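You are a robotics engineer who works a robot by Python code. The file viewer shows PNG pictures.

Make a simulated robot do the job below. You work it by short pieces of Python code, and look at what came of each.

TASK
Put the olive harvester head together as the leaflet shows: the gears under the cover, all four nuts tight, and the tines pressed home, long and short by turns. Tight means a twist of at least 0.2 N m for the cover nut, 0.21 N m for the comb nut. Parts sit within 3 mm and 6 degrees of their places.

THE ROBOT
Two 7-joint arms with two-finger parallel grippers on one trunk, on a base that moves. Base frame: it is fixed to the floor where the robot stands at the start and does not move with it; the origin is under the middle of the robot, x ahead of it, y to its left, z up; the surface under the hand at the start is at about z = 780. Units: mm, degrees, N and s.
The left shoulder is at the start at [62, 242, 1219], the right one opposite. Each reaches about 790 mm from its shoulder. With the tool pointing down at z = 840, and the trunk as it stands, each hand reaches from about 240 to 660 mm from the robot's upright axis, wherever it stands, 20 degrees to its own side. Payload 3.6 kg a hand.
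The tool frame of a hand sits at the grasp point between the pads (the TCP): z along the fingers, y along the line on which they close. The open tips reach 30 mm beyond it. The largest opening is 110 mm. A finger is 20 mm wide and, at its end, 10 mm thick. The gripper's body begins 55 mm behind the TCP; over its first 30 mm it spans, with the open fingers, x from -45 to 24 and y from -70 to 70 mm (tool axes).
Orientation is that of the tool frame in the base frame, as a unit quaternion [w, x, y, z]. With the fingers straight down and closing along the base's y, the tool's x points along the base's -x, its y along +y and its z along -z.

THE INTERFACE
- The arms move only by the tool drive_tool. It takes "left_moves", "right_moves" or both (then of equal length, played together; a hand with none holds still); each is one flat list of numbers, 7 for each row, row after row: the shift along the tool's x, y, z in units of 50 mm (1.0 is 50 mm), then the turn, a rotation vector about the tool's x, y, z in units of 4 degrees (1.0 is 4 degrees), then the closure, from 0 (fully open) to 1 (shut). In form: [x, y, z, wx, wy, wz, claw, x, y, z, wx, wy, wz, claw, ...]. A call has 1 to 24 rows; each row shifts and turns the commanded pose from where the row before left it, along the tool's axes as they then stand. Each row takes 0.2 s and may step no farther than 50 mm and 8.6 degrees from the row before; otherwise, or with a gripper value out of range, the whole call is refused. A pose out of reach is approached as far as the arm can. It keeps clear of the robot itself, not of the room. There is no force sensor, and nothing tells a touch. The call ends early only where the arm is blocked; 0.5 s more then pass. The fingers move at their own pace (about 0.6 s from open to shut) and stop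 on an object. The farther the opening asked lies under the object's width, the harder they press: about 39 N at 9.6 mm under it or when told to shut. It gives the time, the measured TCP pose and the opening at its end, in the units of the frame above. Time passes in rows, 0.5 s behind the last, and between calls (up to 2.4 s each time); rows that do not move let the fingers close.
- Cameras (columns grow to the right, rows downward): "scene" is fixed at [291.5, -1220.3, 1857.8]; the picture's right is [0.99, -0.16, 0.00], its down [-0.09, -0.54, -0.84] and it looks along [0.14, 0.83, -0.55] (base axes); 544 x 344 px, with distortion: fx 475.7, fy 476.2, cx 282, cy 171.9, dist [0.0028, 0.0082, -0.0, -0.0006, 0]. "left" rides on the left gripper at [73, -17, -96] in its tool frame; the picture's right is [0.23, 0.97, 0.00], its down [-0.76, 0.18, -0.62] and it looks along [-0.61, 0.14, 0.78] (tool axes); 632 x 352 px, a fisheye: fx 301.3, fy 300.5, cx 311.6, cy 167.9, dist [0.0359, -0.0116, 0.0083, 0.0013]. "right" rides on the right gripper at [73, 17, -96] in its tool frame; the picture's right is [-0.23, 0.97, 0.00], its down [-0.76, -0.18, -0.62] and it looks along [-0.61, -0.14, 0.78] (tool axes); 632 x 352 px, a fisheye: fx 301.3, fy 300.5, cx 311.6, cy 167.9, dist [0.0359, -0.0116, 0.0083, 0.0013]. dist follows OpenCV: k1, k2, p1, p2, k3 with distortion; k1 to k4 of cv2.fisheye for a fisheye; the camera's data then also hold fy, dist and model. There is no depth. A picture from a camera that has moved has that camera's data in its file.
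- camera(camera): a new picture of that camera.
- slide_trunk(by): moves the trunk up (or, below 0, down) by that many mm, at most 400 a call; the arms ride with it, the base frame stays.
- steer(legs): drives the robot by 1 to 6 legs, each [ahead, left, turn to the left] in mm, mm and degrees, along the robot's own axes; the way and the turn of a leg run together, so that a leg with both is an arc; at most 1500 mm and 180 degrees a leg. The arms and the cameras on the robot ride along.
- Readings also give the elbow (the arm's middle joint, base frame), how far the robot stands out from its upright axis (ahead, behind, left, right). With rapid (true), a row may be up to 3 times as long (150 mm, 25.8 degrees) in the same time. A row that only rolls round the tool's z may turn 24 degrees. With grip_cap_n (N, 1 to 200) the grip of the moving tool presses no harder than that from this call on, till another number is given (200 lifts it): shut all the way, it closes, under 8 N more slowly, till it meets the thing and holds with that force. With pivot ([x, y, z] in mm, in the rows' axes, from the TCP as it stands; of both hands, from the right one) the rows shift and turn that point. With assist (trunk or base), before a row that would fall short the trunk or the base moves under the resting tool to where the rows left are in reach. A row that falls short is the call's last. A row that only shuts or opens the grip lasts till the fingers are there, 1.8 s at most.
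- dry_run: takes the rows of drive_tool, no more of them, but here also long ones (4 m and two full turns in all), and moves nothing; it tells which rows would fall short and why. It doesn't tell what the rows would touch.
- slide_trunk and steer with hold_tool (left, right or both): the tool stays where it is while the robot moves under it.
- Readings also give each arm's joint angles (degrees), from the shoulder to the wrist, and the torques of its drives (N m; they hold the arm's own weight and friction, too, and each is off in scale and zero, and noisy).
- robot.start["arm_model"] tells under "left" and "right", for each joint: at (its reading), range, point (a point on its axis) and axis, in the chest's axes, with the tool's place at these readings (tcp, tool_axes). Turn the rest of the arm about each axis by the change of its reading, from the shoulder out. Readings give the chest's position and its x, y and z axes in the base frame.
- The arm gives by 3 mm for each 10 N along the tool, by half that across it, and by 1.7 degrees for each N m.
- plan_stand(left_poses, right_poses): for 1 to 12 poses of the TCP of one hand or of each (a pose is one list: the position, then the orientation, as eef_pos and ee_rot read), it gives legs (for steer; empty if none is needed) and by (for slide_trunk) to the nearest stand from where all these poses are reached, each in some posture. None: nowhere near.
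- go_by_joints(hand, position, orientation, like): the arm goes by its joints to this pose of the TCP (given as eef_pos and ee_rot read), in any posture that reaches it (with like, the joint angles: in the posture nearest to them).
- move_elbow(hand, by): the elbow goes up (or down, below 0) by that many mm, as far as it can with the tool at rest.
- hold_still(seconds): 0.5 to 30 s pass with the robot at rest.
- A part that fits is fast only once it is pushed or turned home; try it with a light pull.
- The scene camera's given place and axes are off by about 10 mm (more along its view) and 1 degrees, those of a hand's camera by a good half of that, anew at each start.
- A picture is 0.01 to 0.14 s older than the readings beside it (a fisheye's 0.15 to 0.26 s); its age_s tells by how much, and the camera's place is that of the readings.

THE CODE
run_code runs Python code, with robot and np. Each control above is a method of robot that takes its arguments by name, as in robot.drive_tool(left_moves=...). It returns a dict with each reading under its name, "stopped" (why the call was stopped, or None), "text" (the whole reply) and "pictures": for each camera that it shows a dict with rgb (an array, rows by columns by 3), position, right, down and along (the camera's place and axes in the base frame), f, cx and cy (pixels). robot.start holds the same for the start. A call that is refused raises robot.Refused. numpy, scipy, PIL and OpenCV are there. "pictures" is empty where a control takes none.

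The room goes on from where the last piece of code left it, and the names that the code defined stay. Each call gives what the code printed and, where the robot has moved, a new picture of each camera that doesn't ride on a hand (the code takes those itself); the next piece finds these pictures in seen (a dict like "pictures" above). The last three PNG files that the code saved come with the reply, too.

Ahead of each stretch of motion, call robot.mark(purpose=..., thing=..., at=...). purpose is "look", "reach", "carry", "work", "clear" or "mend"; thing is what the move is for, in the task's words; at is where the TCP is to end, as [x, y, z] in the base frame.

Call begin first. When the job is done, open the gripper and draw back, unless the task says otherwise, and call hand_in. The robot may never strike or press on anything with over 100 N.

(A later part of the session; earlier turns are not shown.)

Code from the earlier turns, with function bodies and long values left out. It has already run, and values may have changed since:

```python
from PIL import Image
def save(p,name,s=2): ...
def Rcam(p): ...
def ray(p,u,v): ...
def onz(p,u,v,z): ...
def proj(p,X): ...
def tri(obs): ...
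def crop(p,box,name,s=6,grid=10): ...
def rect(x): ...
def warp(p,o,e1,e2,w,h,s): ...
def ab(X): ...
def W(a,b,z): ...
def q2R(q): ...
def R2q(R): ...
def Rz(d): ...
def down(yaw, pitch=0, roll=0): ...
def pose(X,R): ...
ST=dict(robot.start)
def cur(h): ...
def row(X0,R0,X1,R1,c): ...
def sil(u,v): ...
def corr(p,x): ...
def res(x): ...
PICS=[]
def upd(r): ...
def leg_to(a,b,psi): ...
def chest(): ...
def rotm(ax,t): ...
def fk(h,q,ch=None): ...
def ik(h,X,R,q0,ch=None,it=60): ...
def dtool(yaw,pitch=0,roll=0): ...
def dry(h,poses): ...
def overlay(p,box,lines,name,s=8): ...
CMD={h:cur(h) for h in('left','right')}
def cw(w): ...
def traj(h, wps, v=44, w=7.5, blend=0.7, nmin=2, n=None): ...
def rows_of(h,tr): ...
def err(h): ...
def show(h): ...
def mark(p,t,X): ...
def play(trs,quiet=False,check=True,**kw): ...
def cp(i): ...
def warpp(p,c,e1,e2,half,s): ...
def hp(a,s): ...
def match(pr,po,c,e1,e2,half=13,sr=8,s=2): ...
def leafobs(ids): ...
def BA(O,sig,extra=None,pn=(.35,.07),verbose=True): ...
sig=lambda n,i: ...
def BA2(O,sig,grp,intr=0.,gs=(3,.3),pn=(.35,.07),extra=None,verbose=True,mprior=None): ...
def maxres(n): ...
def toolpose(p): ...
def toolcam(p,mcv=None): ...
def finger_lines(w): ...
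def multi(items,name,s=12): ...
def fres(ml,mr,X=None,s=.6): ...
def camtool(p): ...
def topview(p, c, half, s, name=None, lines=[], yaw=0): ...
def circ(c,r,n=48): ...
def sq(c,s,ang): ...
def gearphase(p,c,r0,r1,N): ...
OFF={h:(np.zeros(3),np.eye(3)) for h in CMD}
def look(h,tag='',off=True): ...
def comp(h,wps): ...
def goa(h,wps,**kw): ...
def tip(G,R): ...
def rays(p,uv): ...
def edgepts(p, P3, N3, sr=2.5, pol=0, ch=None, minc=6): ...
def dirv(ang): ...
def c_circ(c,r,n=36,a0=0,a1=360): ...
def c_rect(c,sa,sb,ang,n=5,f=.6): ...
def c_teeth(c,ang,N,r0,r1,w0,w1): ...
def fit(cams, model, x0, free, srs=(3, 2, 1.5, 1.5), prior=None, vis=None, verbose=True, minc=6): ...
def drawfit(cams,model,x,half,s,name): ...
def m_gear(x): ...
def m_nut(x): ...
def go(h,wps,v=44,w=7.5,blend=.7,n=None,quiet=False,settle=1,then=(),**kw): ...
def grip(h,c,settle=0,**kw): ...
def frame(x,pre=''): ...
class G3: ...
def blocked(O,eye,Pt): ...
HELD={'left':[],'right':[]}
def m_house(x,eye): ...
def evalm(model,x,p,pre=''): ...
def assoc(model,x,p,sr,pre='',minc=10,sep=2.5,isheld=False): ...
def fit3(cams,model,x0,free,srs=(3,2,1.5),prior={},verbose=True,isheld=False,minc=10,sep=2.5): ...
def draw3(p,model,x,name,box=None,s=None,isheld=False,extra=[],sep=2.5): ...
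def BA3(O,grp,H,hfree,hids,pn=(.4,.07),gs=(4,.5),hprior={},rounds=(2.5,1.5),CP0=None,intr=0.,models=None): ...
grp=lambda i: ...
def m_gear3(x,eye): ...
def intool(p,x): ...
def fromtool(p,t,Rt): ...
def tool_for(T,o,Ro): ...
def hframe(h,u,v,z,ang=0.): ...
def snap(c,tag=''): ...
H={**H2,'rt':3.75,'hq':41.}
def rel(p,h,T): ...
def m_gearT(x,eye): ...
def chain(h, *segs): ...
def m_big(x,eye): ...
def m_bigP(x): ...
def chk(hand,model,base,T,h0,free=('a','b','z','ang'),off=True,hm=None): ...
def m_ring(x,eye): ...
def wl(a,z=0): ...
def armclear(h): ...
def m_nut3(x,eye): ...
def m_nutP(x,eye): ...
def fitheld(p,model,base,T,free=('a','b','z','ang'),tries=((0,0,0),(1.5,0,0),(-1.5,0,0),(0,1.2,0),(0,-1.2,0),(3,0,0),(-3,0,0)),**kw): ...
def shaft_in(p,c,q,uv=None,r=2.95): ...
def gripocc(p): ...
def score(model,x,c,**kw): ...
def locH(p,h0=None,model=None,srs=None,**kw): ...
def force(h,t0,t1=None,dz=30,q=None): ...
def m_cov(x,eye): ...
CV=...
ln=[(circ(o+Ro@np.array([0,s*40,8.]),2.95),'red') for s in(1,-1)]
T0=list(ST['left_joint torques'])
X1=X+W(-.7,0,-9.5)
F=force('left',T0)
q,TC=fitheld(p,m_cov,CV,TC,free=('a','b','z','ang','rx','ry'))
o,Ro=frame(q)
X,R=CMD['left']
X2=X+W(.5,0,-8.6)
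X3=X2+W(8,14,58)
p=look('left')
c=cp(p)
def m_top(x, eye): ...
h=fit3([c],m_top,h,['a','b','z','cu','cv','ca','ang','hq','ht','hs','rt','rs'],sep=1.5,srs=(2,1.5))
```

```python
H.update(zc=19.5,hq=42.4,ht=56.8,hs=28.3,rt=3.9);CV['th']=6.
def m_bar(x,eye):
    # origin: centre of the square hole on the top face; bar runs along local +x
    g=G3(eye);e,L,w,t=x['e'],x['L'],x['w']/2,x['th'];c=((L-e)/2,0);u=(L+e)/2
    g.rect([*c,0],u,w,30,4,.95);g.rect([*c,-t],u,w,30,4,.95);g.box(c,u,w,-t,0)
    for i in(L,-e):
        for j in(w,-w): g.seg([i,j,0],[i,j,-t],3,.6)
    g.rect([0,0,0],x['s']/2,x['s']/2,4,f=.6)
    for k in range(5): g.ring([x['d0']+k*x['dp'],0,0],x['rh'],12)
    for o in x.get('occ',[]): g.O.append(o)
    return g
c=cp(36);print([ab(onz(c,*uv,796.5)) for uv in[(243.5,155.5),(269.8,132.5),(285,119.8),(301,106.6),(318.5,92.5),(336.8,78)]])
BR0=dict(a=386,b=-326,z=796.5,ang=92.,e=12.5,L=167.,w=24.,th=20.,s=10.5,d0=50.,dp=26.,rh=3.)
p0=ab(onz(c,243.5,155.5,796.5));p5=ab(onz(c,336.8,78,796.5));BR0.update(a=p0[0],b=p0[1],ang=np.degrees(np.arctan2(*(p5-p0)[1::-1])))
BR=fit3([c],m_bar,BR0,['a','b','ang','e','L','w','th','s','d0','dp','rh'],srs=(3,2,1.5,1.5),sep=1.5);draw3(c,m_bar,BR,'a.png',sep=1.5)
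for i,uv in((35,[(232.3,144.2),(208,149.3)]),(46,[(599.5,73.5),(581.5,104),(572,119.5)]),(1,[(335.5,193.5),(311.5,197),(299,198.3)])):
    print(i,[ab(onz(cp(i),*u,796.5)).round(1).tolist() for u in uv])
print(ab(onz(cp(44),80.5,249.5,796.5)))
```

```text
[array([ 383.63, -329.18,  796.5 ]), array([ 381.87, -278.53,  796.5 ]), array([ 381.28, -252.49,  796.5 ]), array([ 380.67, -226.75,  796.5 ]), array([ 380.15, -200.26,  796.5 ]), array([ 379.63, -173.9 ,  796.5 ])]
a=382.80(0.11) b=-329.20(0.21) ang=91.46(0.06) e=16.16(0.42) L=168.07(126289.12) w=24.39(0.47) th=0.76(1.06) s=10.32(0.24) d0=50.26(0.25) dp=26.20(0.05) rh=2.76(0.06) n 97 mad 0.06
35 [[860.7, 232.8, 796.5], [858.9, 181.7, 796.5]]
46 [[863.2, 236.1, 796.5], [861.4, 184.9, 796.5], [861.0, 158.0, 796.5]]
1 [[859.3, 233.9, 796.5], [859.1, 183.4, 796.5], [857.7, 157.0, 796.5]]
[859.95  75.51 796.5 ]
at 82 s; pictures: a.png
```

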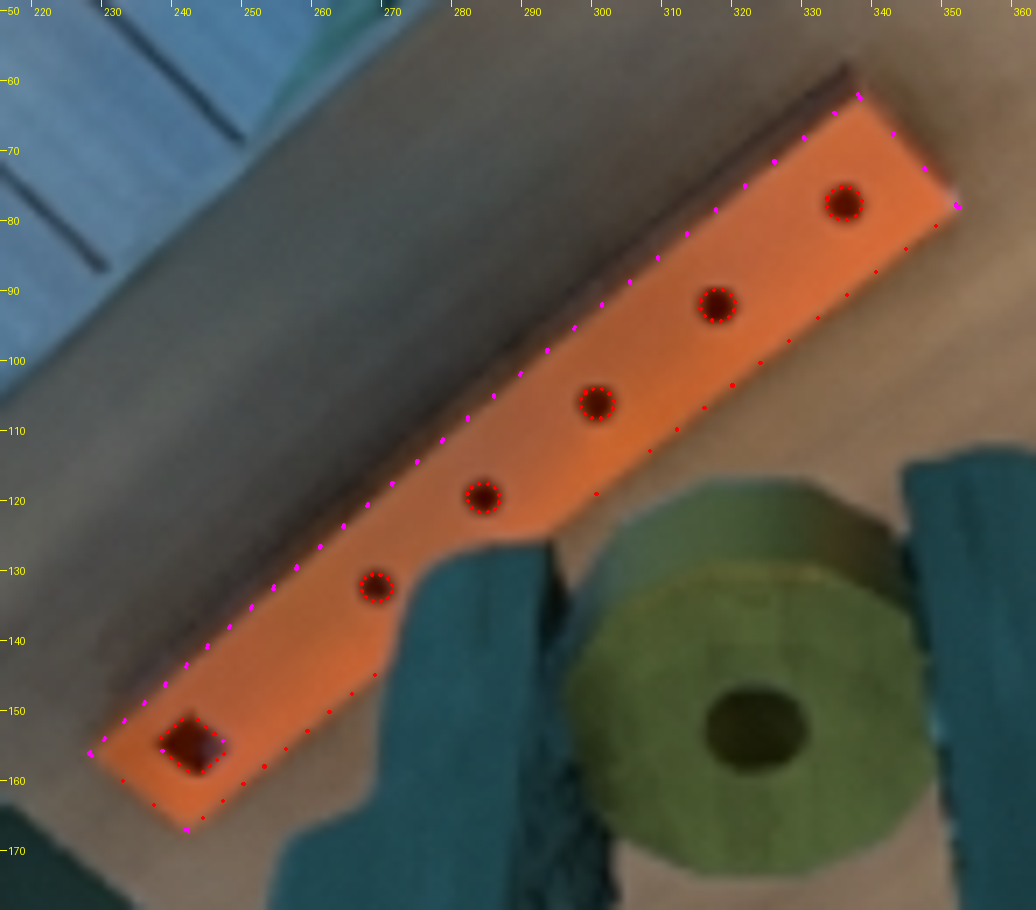

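```python
BR.update(e=16.,L=170.,w=24.,th=22.,s=10.5,d0=50.,dp=26.,rh=2.75)
def leafclear(h,X,R,q0):
    q,e=ik(h,X,R,q0);x_,r_,pts,_=fk(h,q);E,Wc=pts[3],pts[5]
    C=np.array([W(589+147*t,cb,785+260*t) for t in np.linspace(0,1,20) for cb in(-231,187)]+[W(736,b,1045) for b in np.linspace(-231,187,30)])
    t=np.clip((C-E)@(Wc-E)/((Wc-E)@(Wc-E)),0,1);return np.linalg.norm(C-E-t[:,None]*(Wc-E),axis=1).min(),q,e,ab(E)
path=[(W(600,290,1000),dtool(-88)),(W(780,270,920),dtool(-88)),(W(838,205,862),dtool(-88)),(W(849,199,812),dtool(-88))]
print(dry('left',path))
q0=ST['left_joint angles']
for X,R in path:
    d,q0,e,E=leafclear('left',X,R,q0);print(round(d),q0,round(e,1),E)
```

```text
every row is in reach
224 [  74.9    69.9   -71.91  133.36  120.46 -114.02   38.66] 0.0 [ 566.29  577.24 1177.79]
114 [  68.76   51.67  -67.78   85.14  107.13 -106.86    3.35] 0.0 [ 601.36  497.12 1127.86]
80 [ 70.16  29.94 -66.57  50.12  96.86 -98.88 -13.7 ] 0.0 [ 615.16  382.94 1102.17]
64 [ 69.84  19.44 -65.88  27.8   91.35 -88.26 -28.76] 0.0 [ 605.64  327.42 1092.21]
at 82 s; pictures: scene
```

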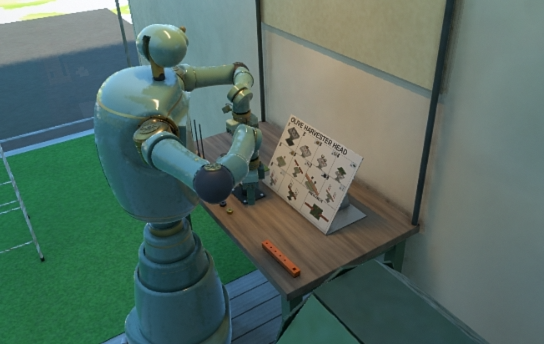

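```python
X1=W(838,210,858)
mark('reach','comb bar',X1)
goa('left',[(W(600,290,1000),dtool(-89),cw(50)),(W(775,278,925),dtool(-87),cw(60)),(X1,dtool(-87),cw(60),32)],v=44,settle=2)
p=look('left');c=cp(p);armclear('left')
B2=fit3([c],m_bar,{**BR,'a':861.,'b':234.,'z':798.5,'ang':-91.},['a','b','ang'],srs=(6,4,3,2),sep=1.5)
B2=fit3([c],m_bar,B2,['a','b','z','ang','e','w','th','s','rh'],srs=(2,1.5),sep=1.5,prior={'th':2})
draw3(c,m_bar,B2,'a.png',sep=1.5);save(p,'l.png')
```

```text
left t 85.2 ab [840.11 210.68 856.2 ] yaw -87.2 err [ 1.52  0.13 -1.67] [ 0.15 -0.03 -0.05] w 59.6 
   q [69.9, 30.6, -67.3, 50.3, 96.7, -97.7, -13.5] tq [16.83, 1.59, 4.77, 1.41, -0.08, -0.2, -0.16] elb [ 612.55  390.88 1099.5 ] chest z 1220.6
   roll room [[150.0, -180.0]]
pic 50 left act [838.13 209.92 856.61] off [-0.47 -0.63 -1.26] [ 0.08 -0.07 -0.06] rd-cam [ 1.98  0.76 -0.41]
forearm axis to leaflet edge 84 wrist [ 839.24  210.31 1046.23]
a=862.96(0.11) b=233.16(0.28) ang=-91.77(0.09) n 39 mad 0.21
a=861.89(1.44) b=237.37(1.92) z=803.88(2.36) ang=-91.63(0.08) e=12.28(1.58) w=23.26(2.95) th=24.61(12.75) s=11.20(2.90) rh=3.29(1.53) n 39 mad 0.09
at 85 s; pictures: scene, a.png, l.png
```

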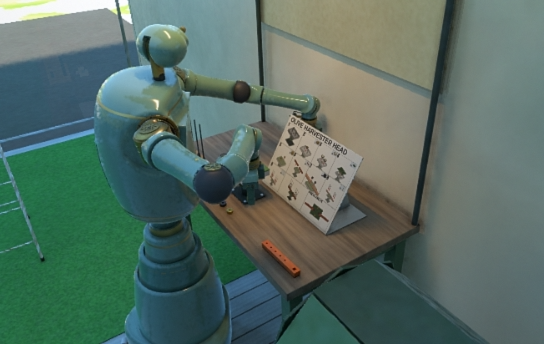

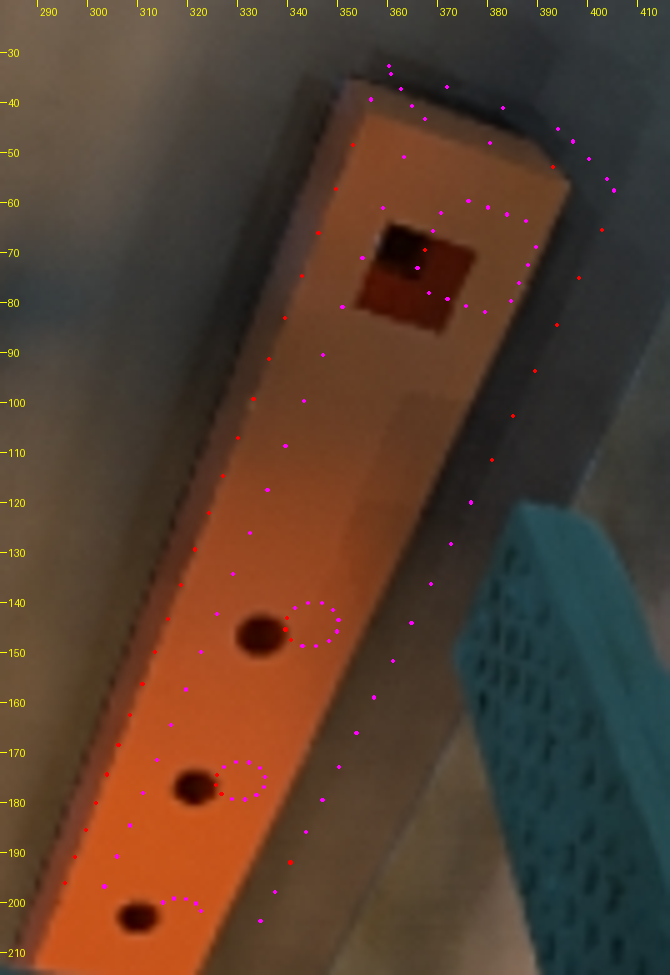

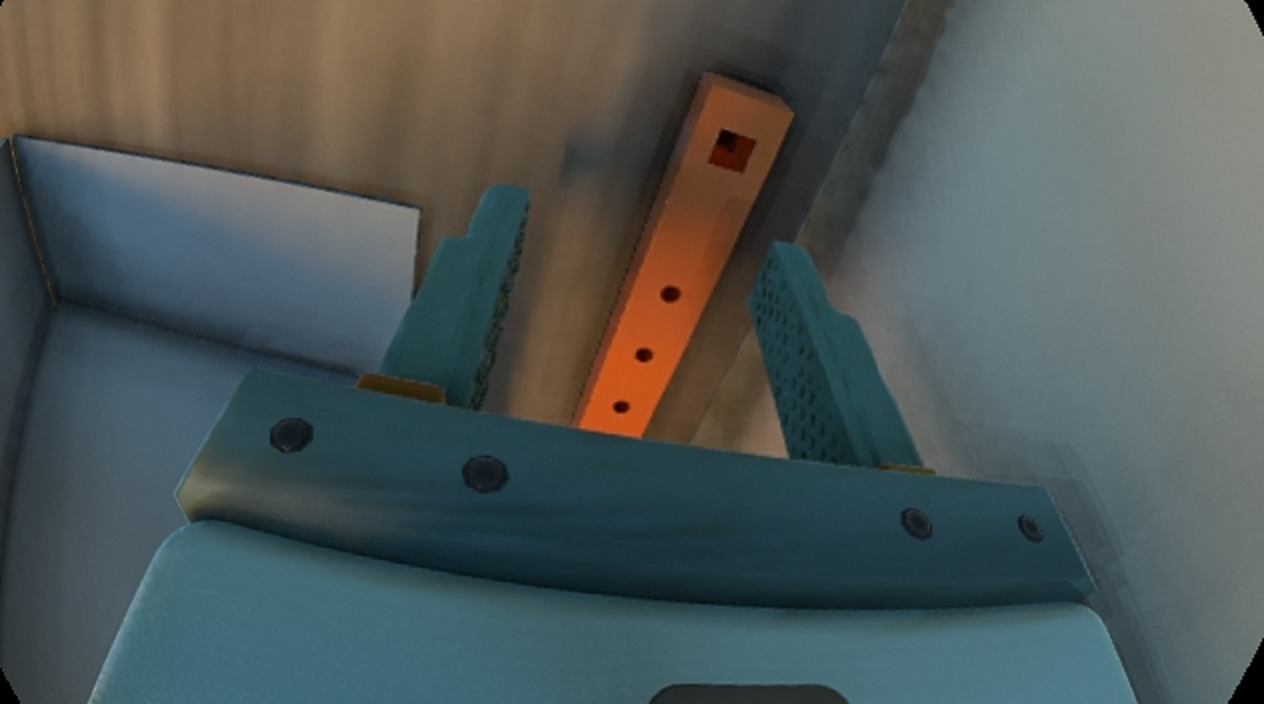

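```python
p0=ab(onz(c,365.7,74.8,798));p3=ab(onz(c,310,203,798));print(p0,p3,np.linalg.norm(p3-p0))
B2=fit3([c],m_bar,{**BR,'a':p0[0],'b':p0[1],'z':798.,'ang':np.degrees(np.arctan2(*(p3-p0)[1::-1]))},['a','b','z','ang'],srs=(3,2),sep=1.5)
B2=fit3([c],m_bar,B2,['a','b','z','ang','e','w','th','s','rh'],srs=(3,2,1.5),sep=1.5,prior={'th':2})
draw3(c,m_bar,B2,'a.png',sep=1.5)
print('table edge',ab(onz(c,452,2,776.5)),ab(onz(c,400,118,776.5)),ab(onz(c,346,220,776.5)),'leaflet foot',ab(onz(c,7,68,778)),ab(onz(c,210,104,778)))
```

```text
[858.06 231.43 798.  ] [855.09 127.62 798.  ] 103.85294891610062
a=857.40(0.09) b=231.90(0.10) z=800.53(0.27) ang=-91.58(0.05) n 92 mad 0.13
a=857.40(0.08) b=231.89(0.12) z=800.43(0.24) ang=-91.54(0.05) e=16.00(0.11) w=24.03(0.08) th=15.78(0.35) s=10.54(0.10) rh=2.97(0.06) n 107 mad 0.09
table edge [898.03 287.8  776.5 ] [898.83 202.58 776.5 ] [897.74  94.56 776.5 ] leaflet foot [580.5  178.29 778.  ] [770.95 179.02 778.  ]
at 85 s; pictures: a.png
```

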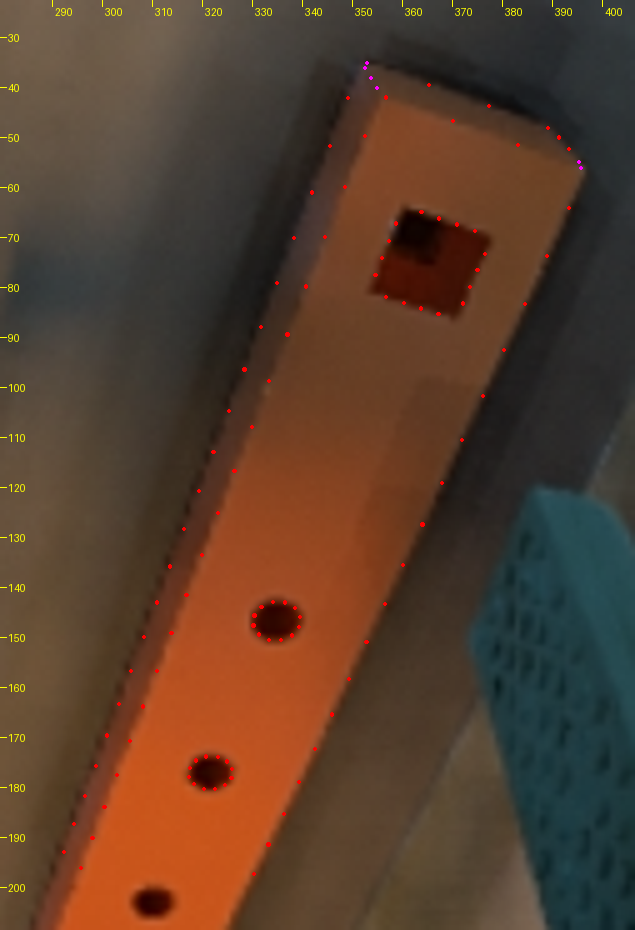

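```python
def gam(name,g=.6): Image.open(name).point(lambda v:min(255,int(255*(v/255)**g))).save(name)
multi([(PICS[44],(60,218,105,268)),(PICS[46],(552,48,615,132)),(PICS[7],(0,100,55,165))],'a.png',9);gam('a.png')
crop(PICS[50],(330,25,410,110),'b.png',11,5);gam('b.png',.5)
multi([(PICS[0],(255,232,308,285))],'c.png',16)
```

```text
at 85 s; pictures: a.png, b.png, c.png
```

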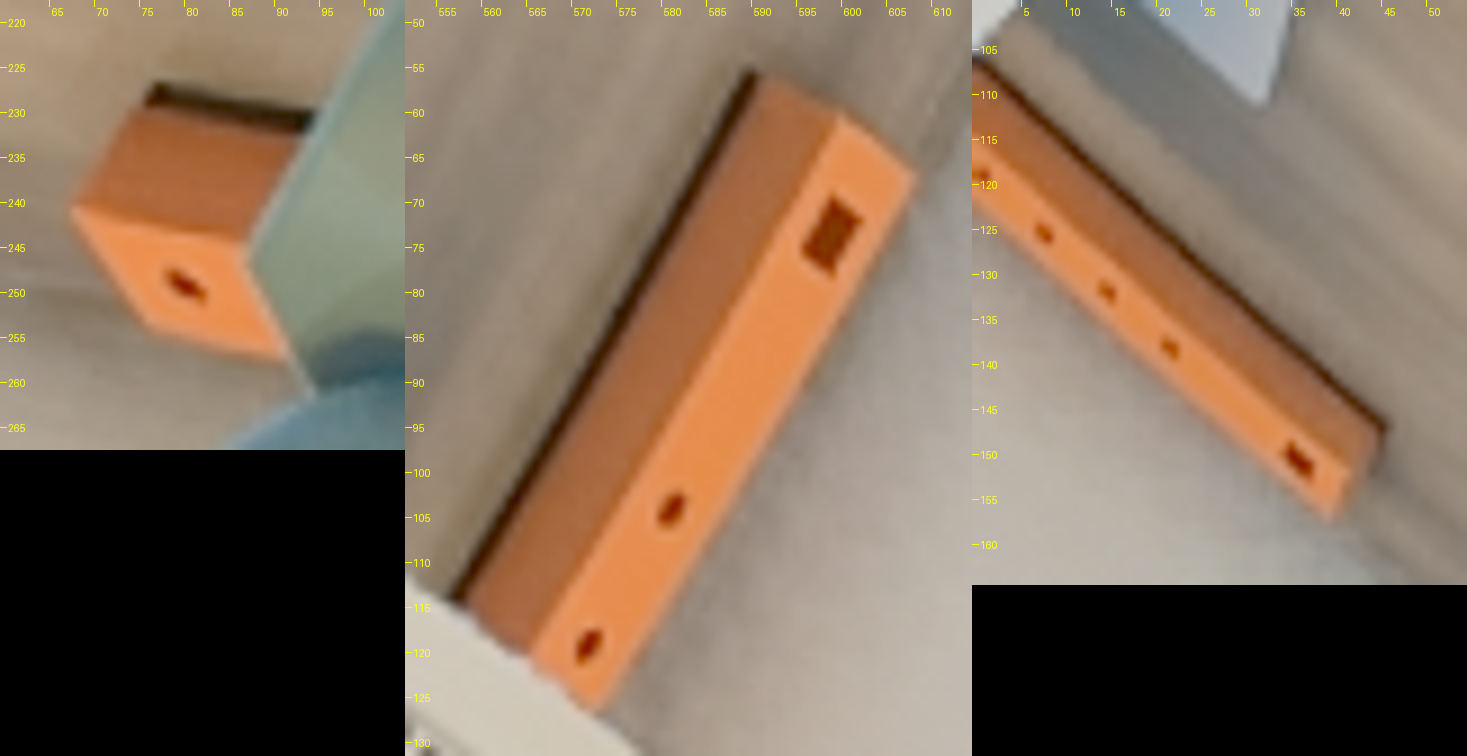

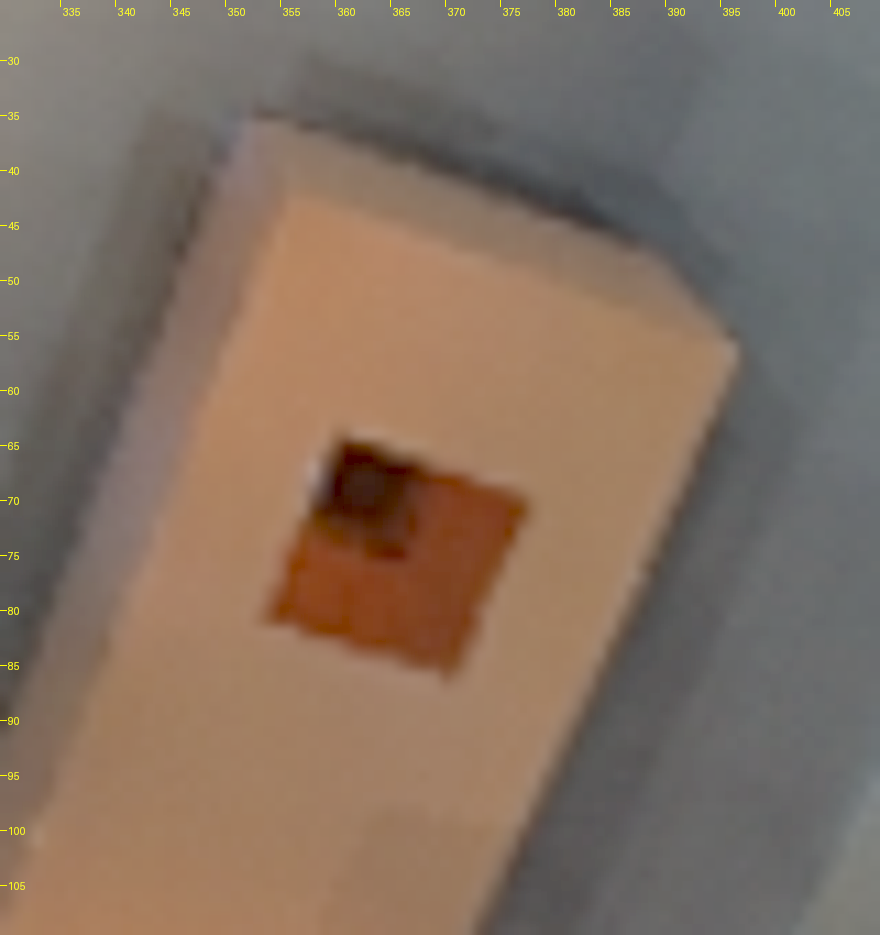

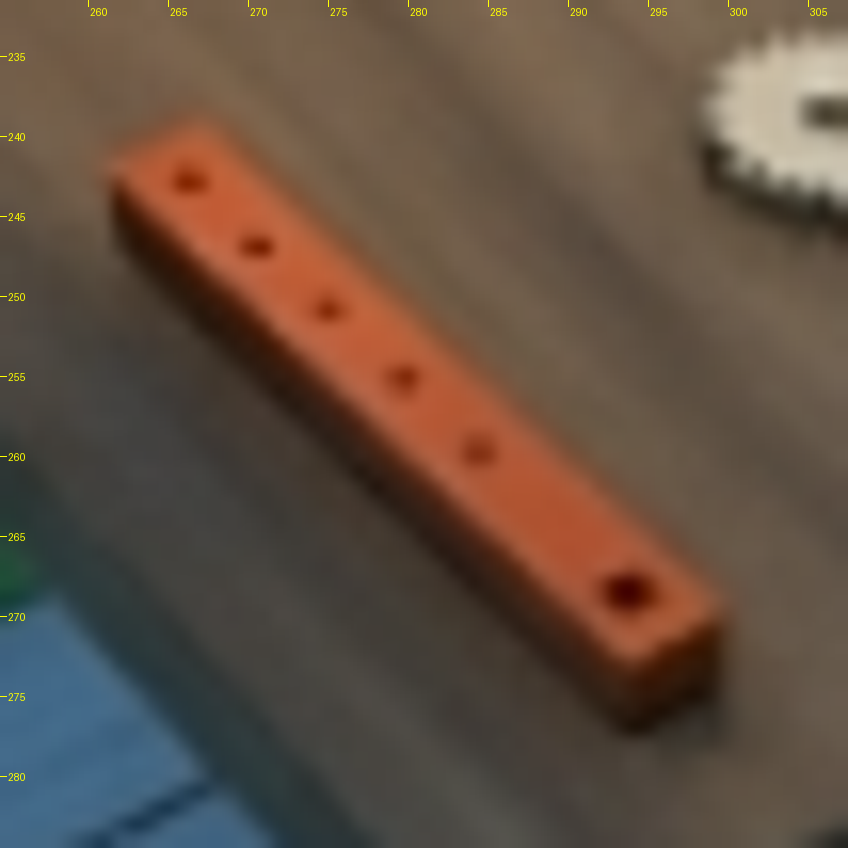

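```python
BR.update(th=16.,rh=2.97)
Rg=dtool(-87);X1=W(848.5,197.5,800.4+16)
mark('reach','comb bar',X1)
play({'left':chain('left',('m',comp('left',[(X1+W(-1,2,20),Rg),(X1,Rg,cw(54))]),dict(v=16,blend=.4)),('g',cw(42)),('g',cw(30)),('g',1.))})
p=look('left',off=False);c=cp(p);armclear('left')
save(p,'l.png')
TBar=(np.array([35.,.6,16.]),np.diag([-1.,1,-1]))
q,TBar=fitheld(p,m_bar,BR,TBar,free=('a','b','z','ang','rx','ry'))
draw3(c,m_bar,q,'a.png',sep=0,isheld=True)
```

```text
left t 87.3 ab [848.2  200.95 815.2 ] yaw -86.8 err [-0.76  2.82 -2.46] [0.11 0.09 0.17] w 23.2 
   q [70.0, 20.8, -66.6, 30.7, 92.5, -89.7, -25.4] tq [17.91, 0.72, 3.05, 1.52, -0.01, -0.14, -0.18] elb [ 608.24  335.36 1091.3 ] chest z 1220.6
   roll room [[140.0, -190.0]]
pic 51 left act [847.61 199.95 815.84] off [-1.36  1.82 -1.82] [0.2  0.19 0.22] rd-cam [ 0.59  1.   -0.64]
forearm axis to leaflet edge 68 wrist [ 848.74  200.81 1005.23]
held: inliers 58 of 64 in tool [33.39  0.79 15.84] turn vs before [-0.07  0.13  1.14]
at 87 s; pictures: scene, l.png, a.png
```

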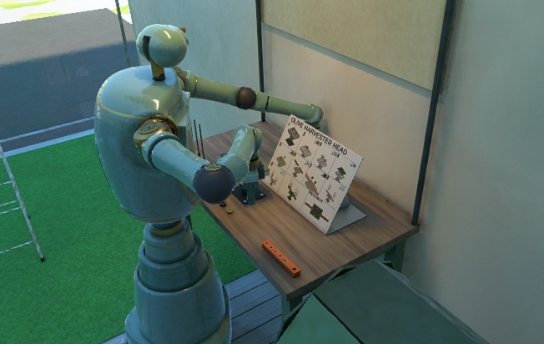

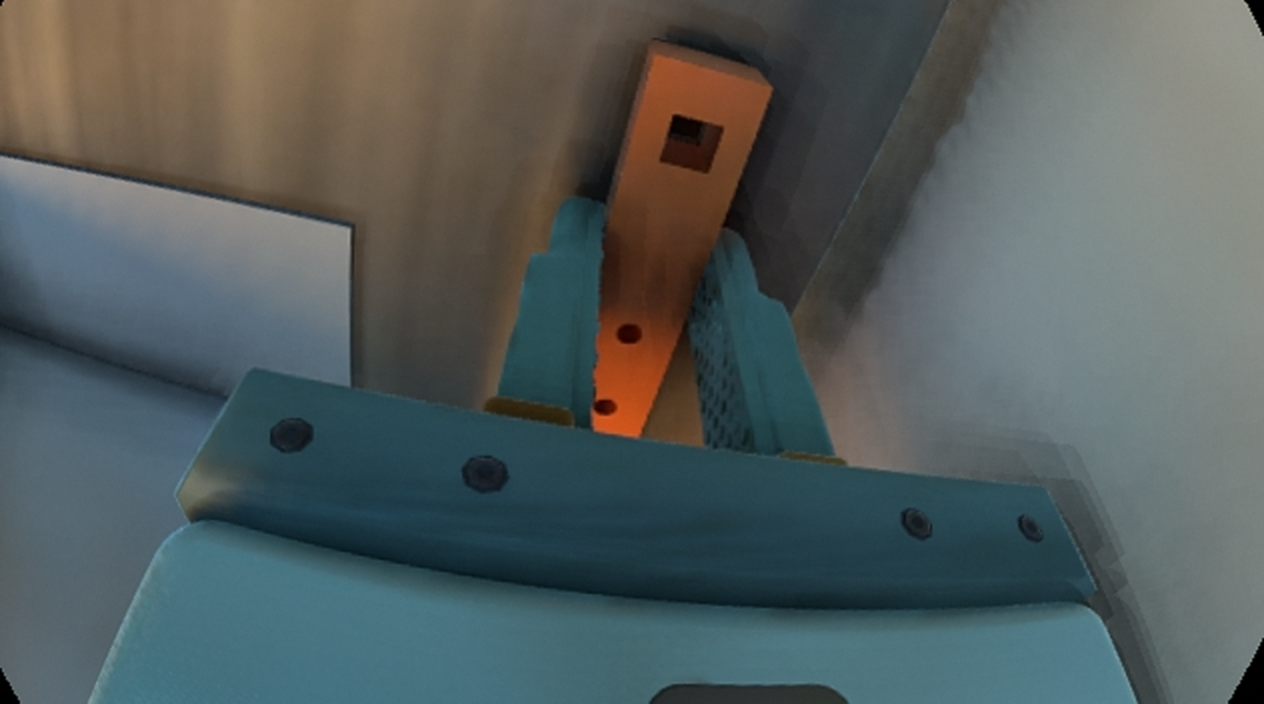

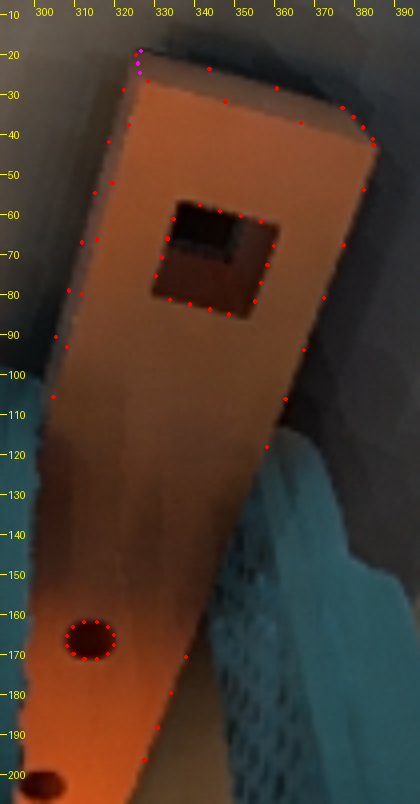

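```python
def barocc(T):
    g=G3(None);g.box((T[0][0]-77,T[0][1]),93,12,T[0][2],T[0][2]+22,1.5);return g.O
HELD['left']=barocc(TBar)
X,R=CMD['left'];X1=W(650,400,1085)
mark('carry','comb bar',X1)
go('left',[(X+W(-5,10,36),R),(W(822,300,890),R),(W(775,372,940),R),(X1,R)],v=44,settle=1)
p=look('left');q,TBar=fitheld(p,m_bar,BR,TBar,free=('a','b','z','ang','rx','ry'))
lg=leg_to(75,100,0);print(lg)
mark('carry','cover nut',W(397,-137,1015))
r=upd(robot.steer(legs=[lg]));print(r['text'])
for h_ in CMD: CMD[h_]=cur(h_);OFF[h_]=(np.zeros(3),np.eye(3))
print(ab(np.r_[ST['robot x, y, heading'][:2],0]))
```

```text
left t 90.3 ab [ 650.07  402.57 1085.5 ] yaw -86.6 err [0.07 2.57 0.5 ] [0.2  0.15 0.33] w 22.9 
   q [76.1, 87.9, -57.1, 124.5, 140.6, -125.5, 21.6] tq [6.15, 3.21, 6.74, -0.98, 0.09, -0.16, -0.17] elb [ 501.94  642.28 1221.7 ] chest z 1219.8
   roll room [[190.0, -150.0]]
pic 52 left act [ 649.67  401.52 1085.77] off [-0.33  1.52  0.77] [0.18 0.2  0.3 ] rd-cam [ 0.4   1.05 -0.27]
held: inliers 59 of 64 in tool [33.14  0.93 16.33] turn vs before [ 0.63 -0.16 -0.27]
[-55.99243091363604, -115.52240798433324, 27.1]
t: 92.0
left_eef_pos: [178.7, 635.9, 1084.7]
left_ee_rot: [-0.003, 0.306, 0.952, -0.002]
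left_grip_width: 22.9
left_joint angles: [76.1, 87.9, -57.1, 124.6, 140.6, -125.5, 21.7]
left_joint torques: [6.71, 3.27, 6.64, -0.93, 0.06, -0.2, -0.16]
left_elbow: [-98.6, 669.5, 1221.5]
right_eef_pos: [416.3, 39.8, 1015.5]
right_ee_rot: [0.0, -0.205, 0.979, -0.002]
right_grip_width: 22.4
right_joint angles: [107.6, 63.3, -104.6, 140.8, 120.2, -100.3, 108.3]
right_joint torques: [12.76, -1.68, 5.94, -0.35, 0.03, 0.18, 0.15]
right_elbow: [441.4, -248.0, 1243.7]
trunk travel left (down, up): [-333.0, 430.0]
robot x, y, heading: [28.2, 125.3, 24.0]
stands out: [406.0, 307.0, 619.0, 573.0]
chest position: [68.7, 142.6, 1219.6]
chest axes: [[0.9069, 0.4039, -0.1199], [-0.4068, 0.9135, -0.0003], [0.1094, 0.049, 0.9928]]
[ 77.62 102.32   0.  ]
at 92 s; pictures: scene
```

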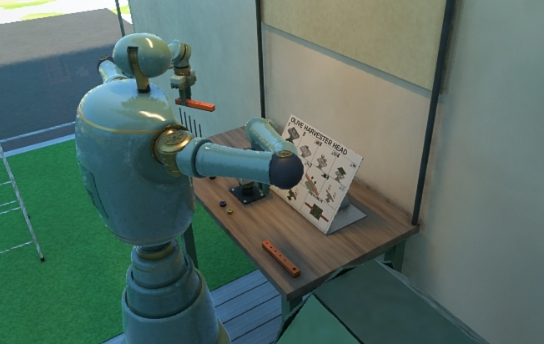

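```python
pl=look('left');pr=look('right');save(pl,'l.png')
def m_nutP(x,eye):
    g=G3(eye);n=12;r=x['r'];hs=r*np.tan(np.pi/n)
    g.ring([0,0,0],x['rh'],16);g.cyl((0,0),r,-x['th'],0,-.35)
    for k in range(n):
        t=2*np.pi*k/n;e=np.array([np.cos(t),np.sin(t),0]);s=np.array([-np.sin(t),np.cos(t),0])
        g.seg(e*r-s*hs,e*r+s*hs,3,.55);g.seg(e*r-s*hs-[0,0,x['th']],e*r+s*hs-[0,0,x['th']],3,.55)
    for o in x.get('occ',[]): g.O.append(o)
    return g
NB=dict(r=11.9,rh=3.1,th=10.2)
TN=(np.array([-.4,-.4,17.9]),np.diag([-1.,1,-1])@Rz(-13))
for i in(34,36,pr['id']):
    c=cp(i);q=fit3([c],m_nutP,{**NB,**fromtool(c,*TN)},['a','b','ang','r','rh','th'],sep=0,isheld=True,srs=(2,1.5));print(intool(c,q)[0])
draw3(c,m_nutP,q,'a.png',sep=0,isheld=True);gam('a.png',.7)
q0=np.array(ST['right_joint angles']);X0,_=cur('right')
for nm,X in(('back',W(536.5,147,945)),('front',W(442,147,945))):
    qq=q0.copy()
    for s in np.linspace(0,1,10): qq,e=ik('right',X0+(X-X0)*s,dtool(0),qq)
    print(nm,qq,ab(fk('right',qq)[2][3]))
```

```text
pic 53 left act [ 426.11  504.76 1084.83] off [-0.21  0.22  0.13] [ 0.1  -0.06 -0.14] rd-cam [ 0.21 -0.22 -0.13]
pic 54 right act [ 395.49 -138.77 1016.37] off [ 0.17 -2.35  0.87] [-0.05  0.12 -0.03] rd-cam [-0.17  2.35 -0.87]
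a=571.41(0.04) b=-61.62(0.05) ang=21.28(1.42) r=12.08(0.04) rh=3.25(0.05) th=10.67(0.19) n 49 mad 0.11
[-0.44 -0.3  17.9 ]
a=335.82(0.04) b=-161.67(0.04) ang=-41.73(1.45) r=12.14(0.04) rh=3.25(0.05) th=10.38(0.20) n 48 mad 0.12
[-0.42 -0.27 17.9 ]
a=395.91(0.05) b=-139.17(0.05) ang=-15.56(1.79) r=12.14(0.08) rh=3.25(0.04) th=10.64(0.21) n 42 mad 0.11
[-0.48 -0.31 17.9 ]
back [  93.14    1.59 -100.62   79.87  116.49  -94.28  106.62] [ 450.71 -123.53 1191.84]
front [  94.97    3.59 -103.22  101.27  112.96  -92.32  125.41] [ 451.73 -134.75 1200.53]
at 92 s; pictures: l.png, a.png
```

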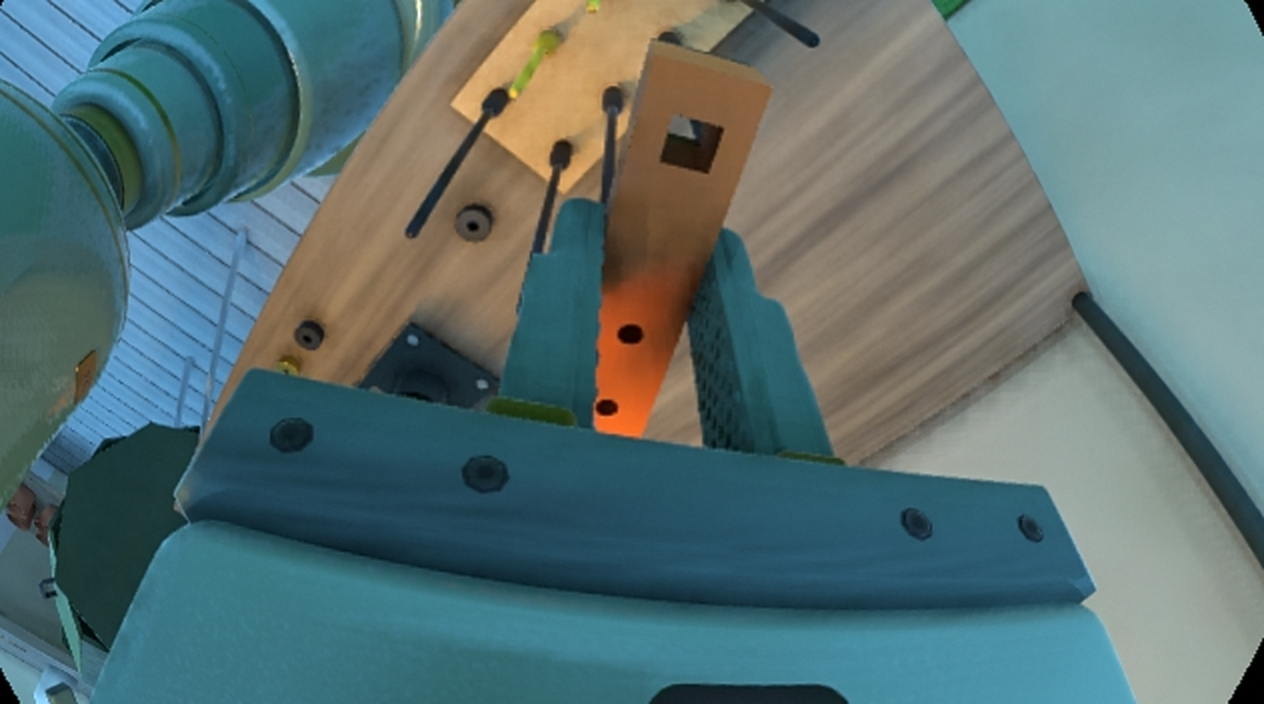

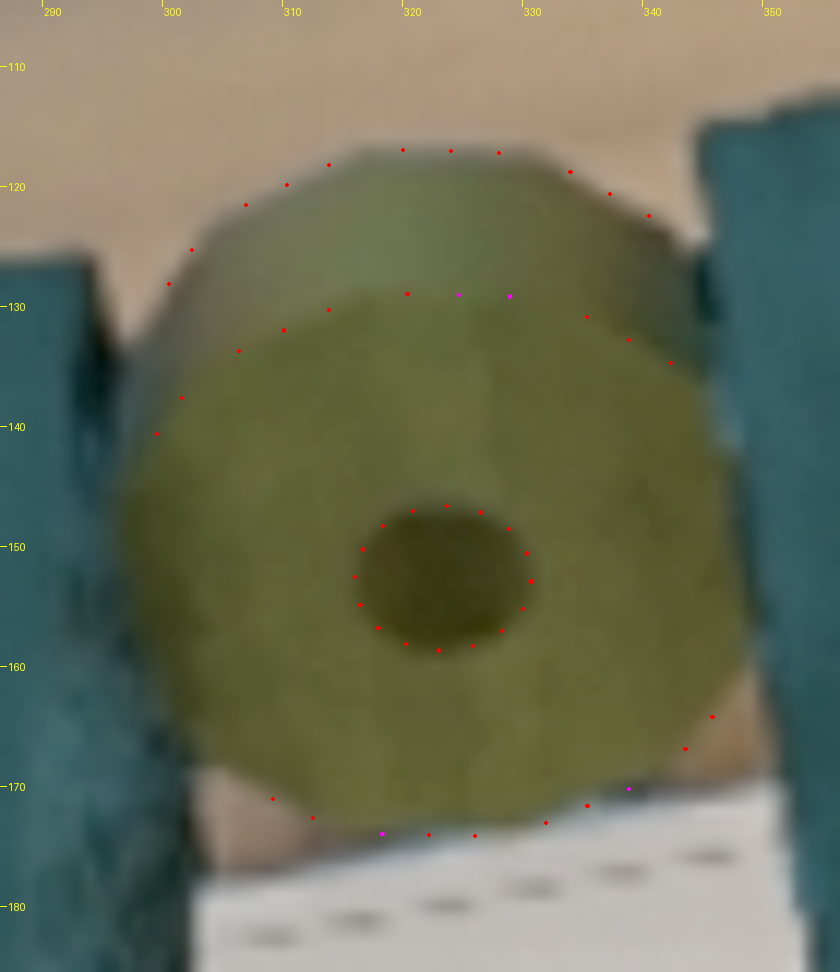

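```python
s=snap('scene');crop(s,(165,85,225,125),'a.png',18,5);gam('a.png',.8)
c=cp(46);X=ab(onz(c,197.5,85.3,791));print('brass',X);Xk=ab(onz(c,201,36.5,791));print('black',Xk)
it=[]
for i in(18,25,26,30,43,46,53,49,34):
    for nm,Y in(('y',X),('k',Xk)):
        uv=proj(cp(i),W(*Y));print(i,nm,uv.round(0),end='; ')
multi([(PICS[46],(180,18,218,102)),(PICS[43],(155,22,202,98)),(PICS[53],(132,155,168,192))],'b.png',11);gam('b.png',.7)
multi([(PICS[30],(420,0,480,100)),(PICS[37],(115,155,165,195))],'c.png',11);gam('c.png',.7)
```

```text
brass [369.7   72.42 791.  ]
black [370.37 129.02 791.  ]
18 y [ 316. -106.]; 18 k [372. -71.]; 25 y [412. -49.]; 25 k [436.   5.]; 26 y [418. -49.]; 26 k [443.   9.]; 30 y [418. -41.]; 30 k [441.  13.]; 43 y [167.  84.]; 43 k [182.  40.]; 46 y [198.  85.]; 46 k [201.  37.]; 53 y [142. 186.]; 53 k [153. 170.]; 49 y [191.  93.]; 49 k [193.  47.]; 34 y [512. -66.]; 34 k [546. -35.];
at 92 s; pictures: a.png, b.png, c.png
```

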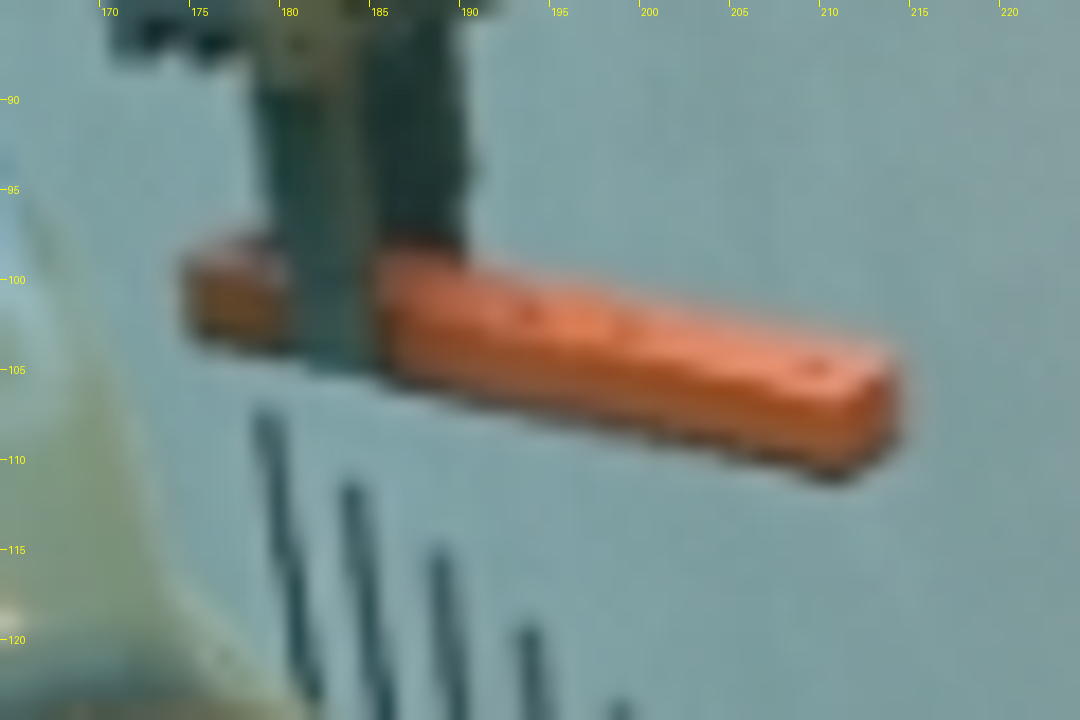

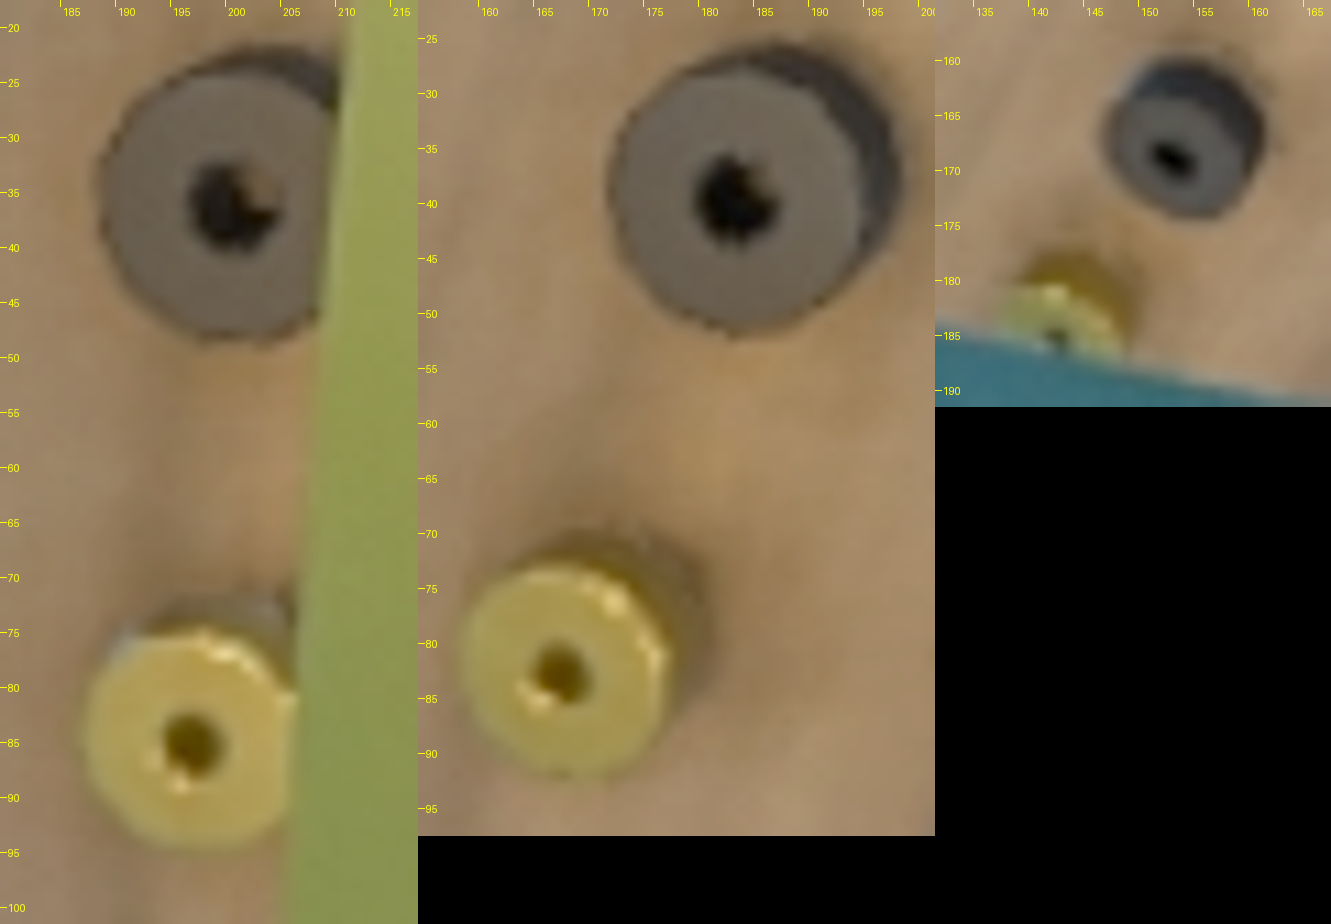

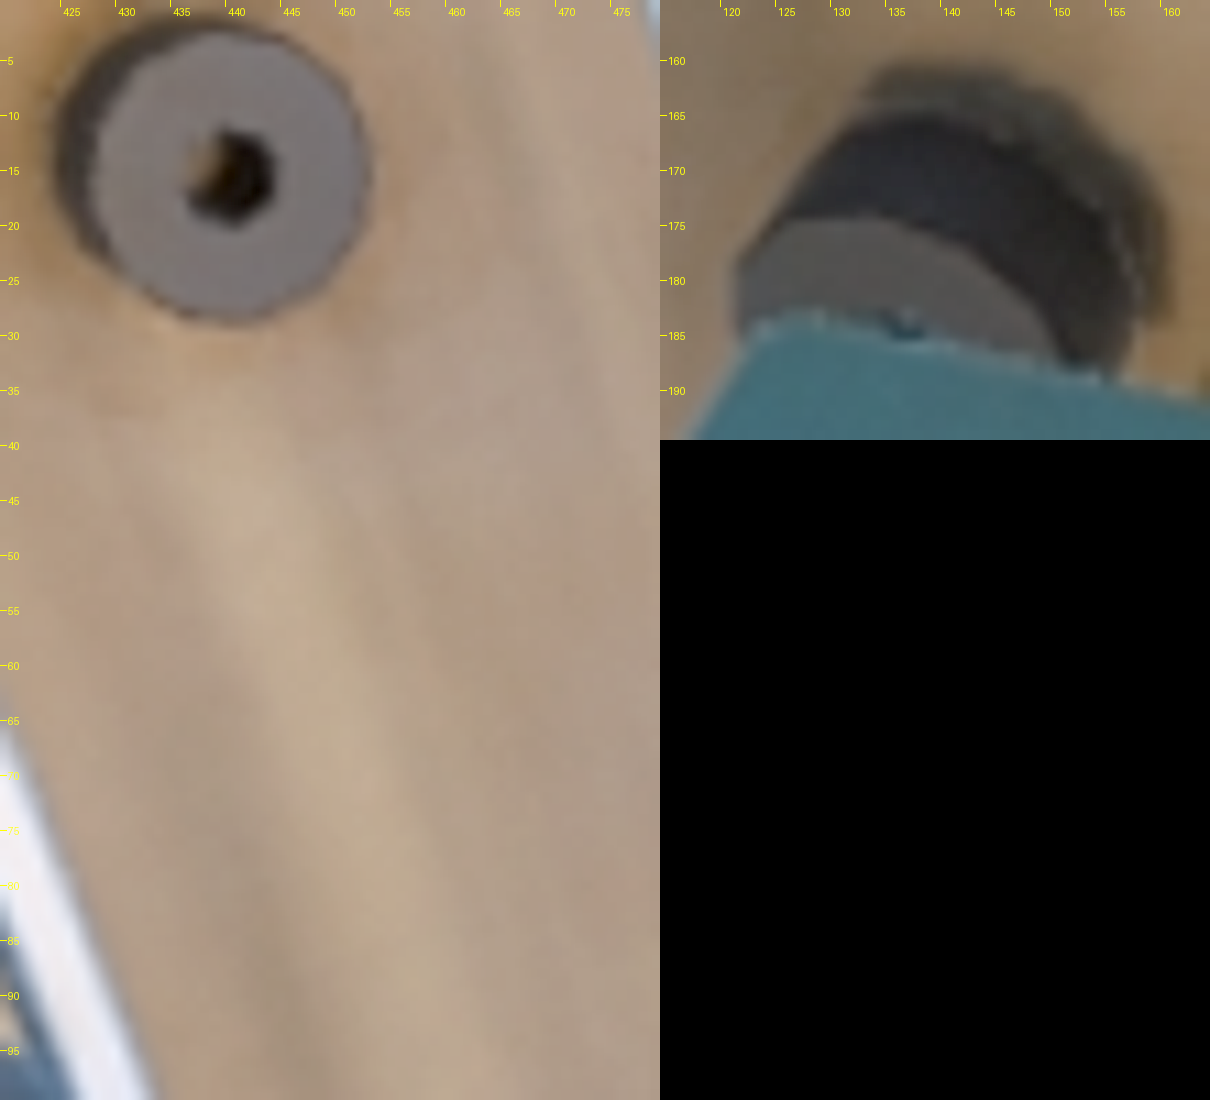

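```python
HREF=dict(a=489.5,b=147.,z=890.7,ang=-.22)
def regcam(p,h):
    c=cp(p);o,Ro=frame(h);o0,R0_=frame(HREF);M=R0_@Ro.T;c['position']=o0+M@(np.array(c['position'])-o)
    for k in('right','down','along'):c[k]=M@c[k]
    return c
Hs=dict(H);g=G3(None);g.cyl((0,0),17.5,0,12,1);g.cyl((0,-40),27.5,0,12,1);g.cyl((0,40),27.5,0,12,1);H['occ']=list(g.O);H['b']=147.3
RC={i:regcam(PICS[i],locH(PICS[i])) for i in(30,43)};H=Hs
def m_nutT(x,eye):
    g=G3(eye);g.ring([0,0,0],x['rh'],16);g.ring([0,0,0],x['r'],36);g.ring([0,0,-x['th']],x['r'],36);g.cyl((0,0),x['r'],-x['th'],0);return g
X,e=tri([(RC[30],440.3,15.7),(RC[43],183.3,39.8)]);print(ab(X),e);X=ab(X)
NK1=fit3([RC[30],RC[43]],m_nutT,dict(a=X[0],b=X[1],z=X[2],r=14.,rh=4.7,th=13.),['a','b','z','r','rh','th'],sep=1.2,srs=(2,1.5))
Y=ab(onz(RC[43],167.5,83,790));NY1=fit3([RC[43]],m_nutT,dict(a=Y[0],b=Y[1],z=790,r=12.3,rh=3.25,th=10.5),['a','b','r','rh'],sep=1.2,srs=(2,1.5))
for i in(52,):save(PICS[i],'l.png')
draw3(RC[30],m_nutT,NK1,'a.png',sep=1.2)
```

```text
housing a=488.21 b=148.17 z=889.03 ang=-0.33 rx=0.18 ry=-0.02 inl (np.int64(266), np.int64(428))
housing a=488.69 b=146.34 z=890.49 ang=-0.28 rx=0.00 ry=0.03 inl (np.int64(187), np.int64(399))
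[372.17 130.42 790.92] [0.23, 0.23]
a=372.02(0.09) b=130.48(0.07) z=791.56(0.19) r=13.68(0.07) rh=4.10(0.10) th=11.08(0.39) n 98 mad 0.14
a=371.16(0.13) b=73.83(0.12) r=11.95(0.12) rh=3.00(0.13) n 49 mad 0.16
at 92 s; pictures: l.png, a.png
```

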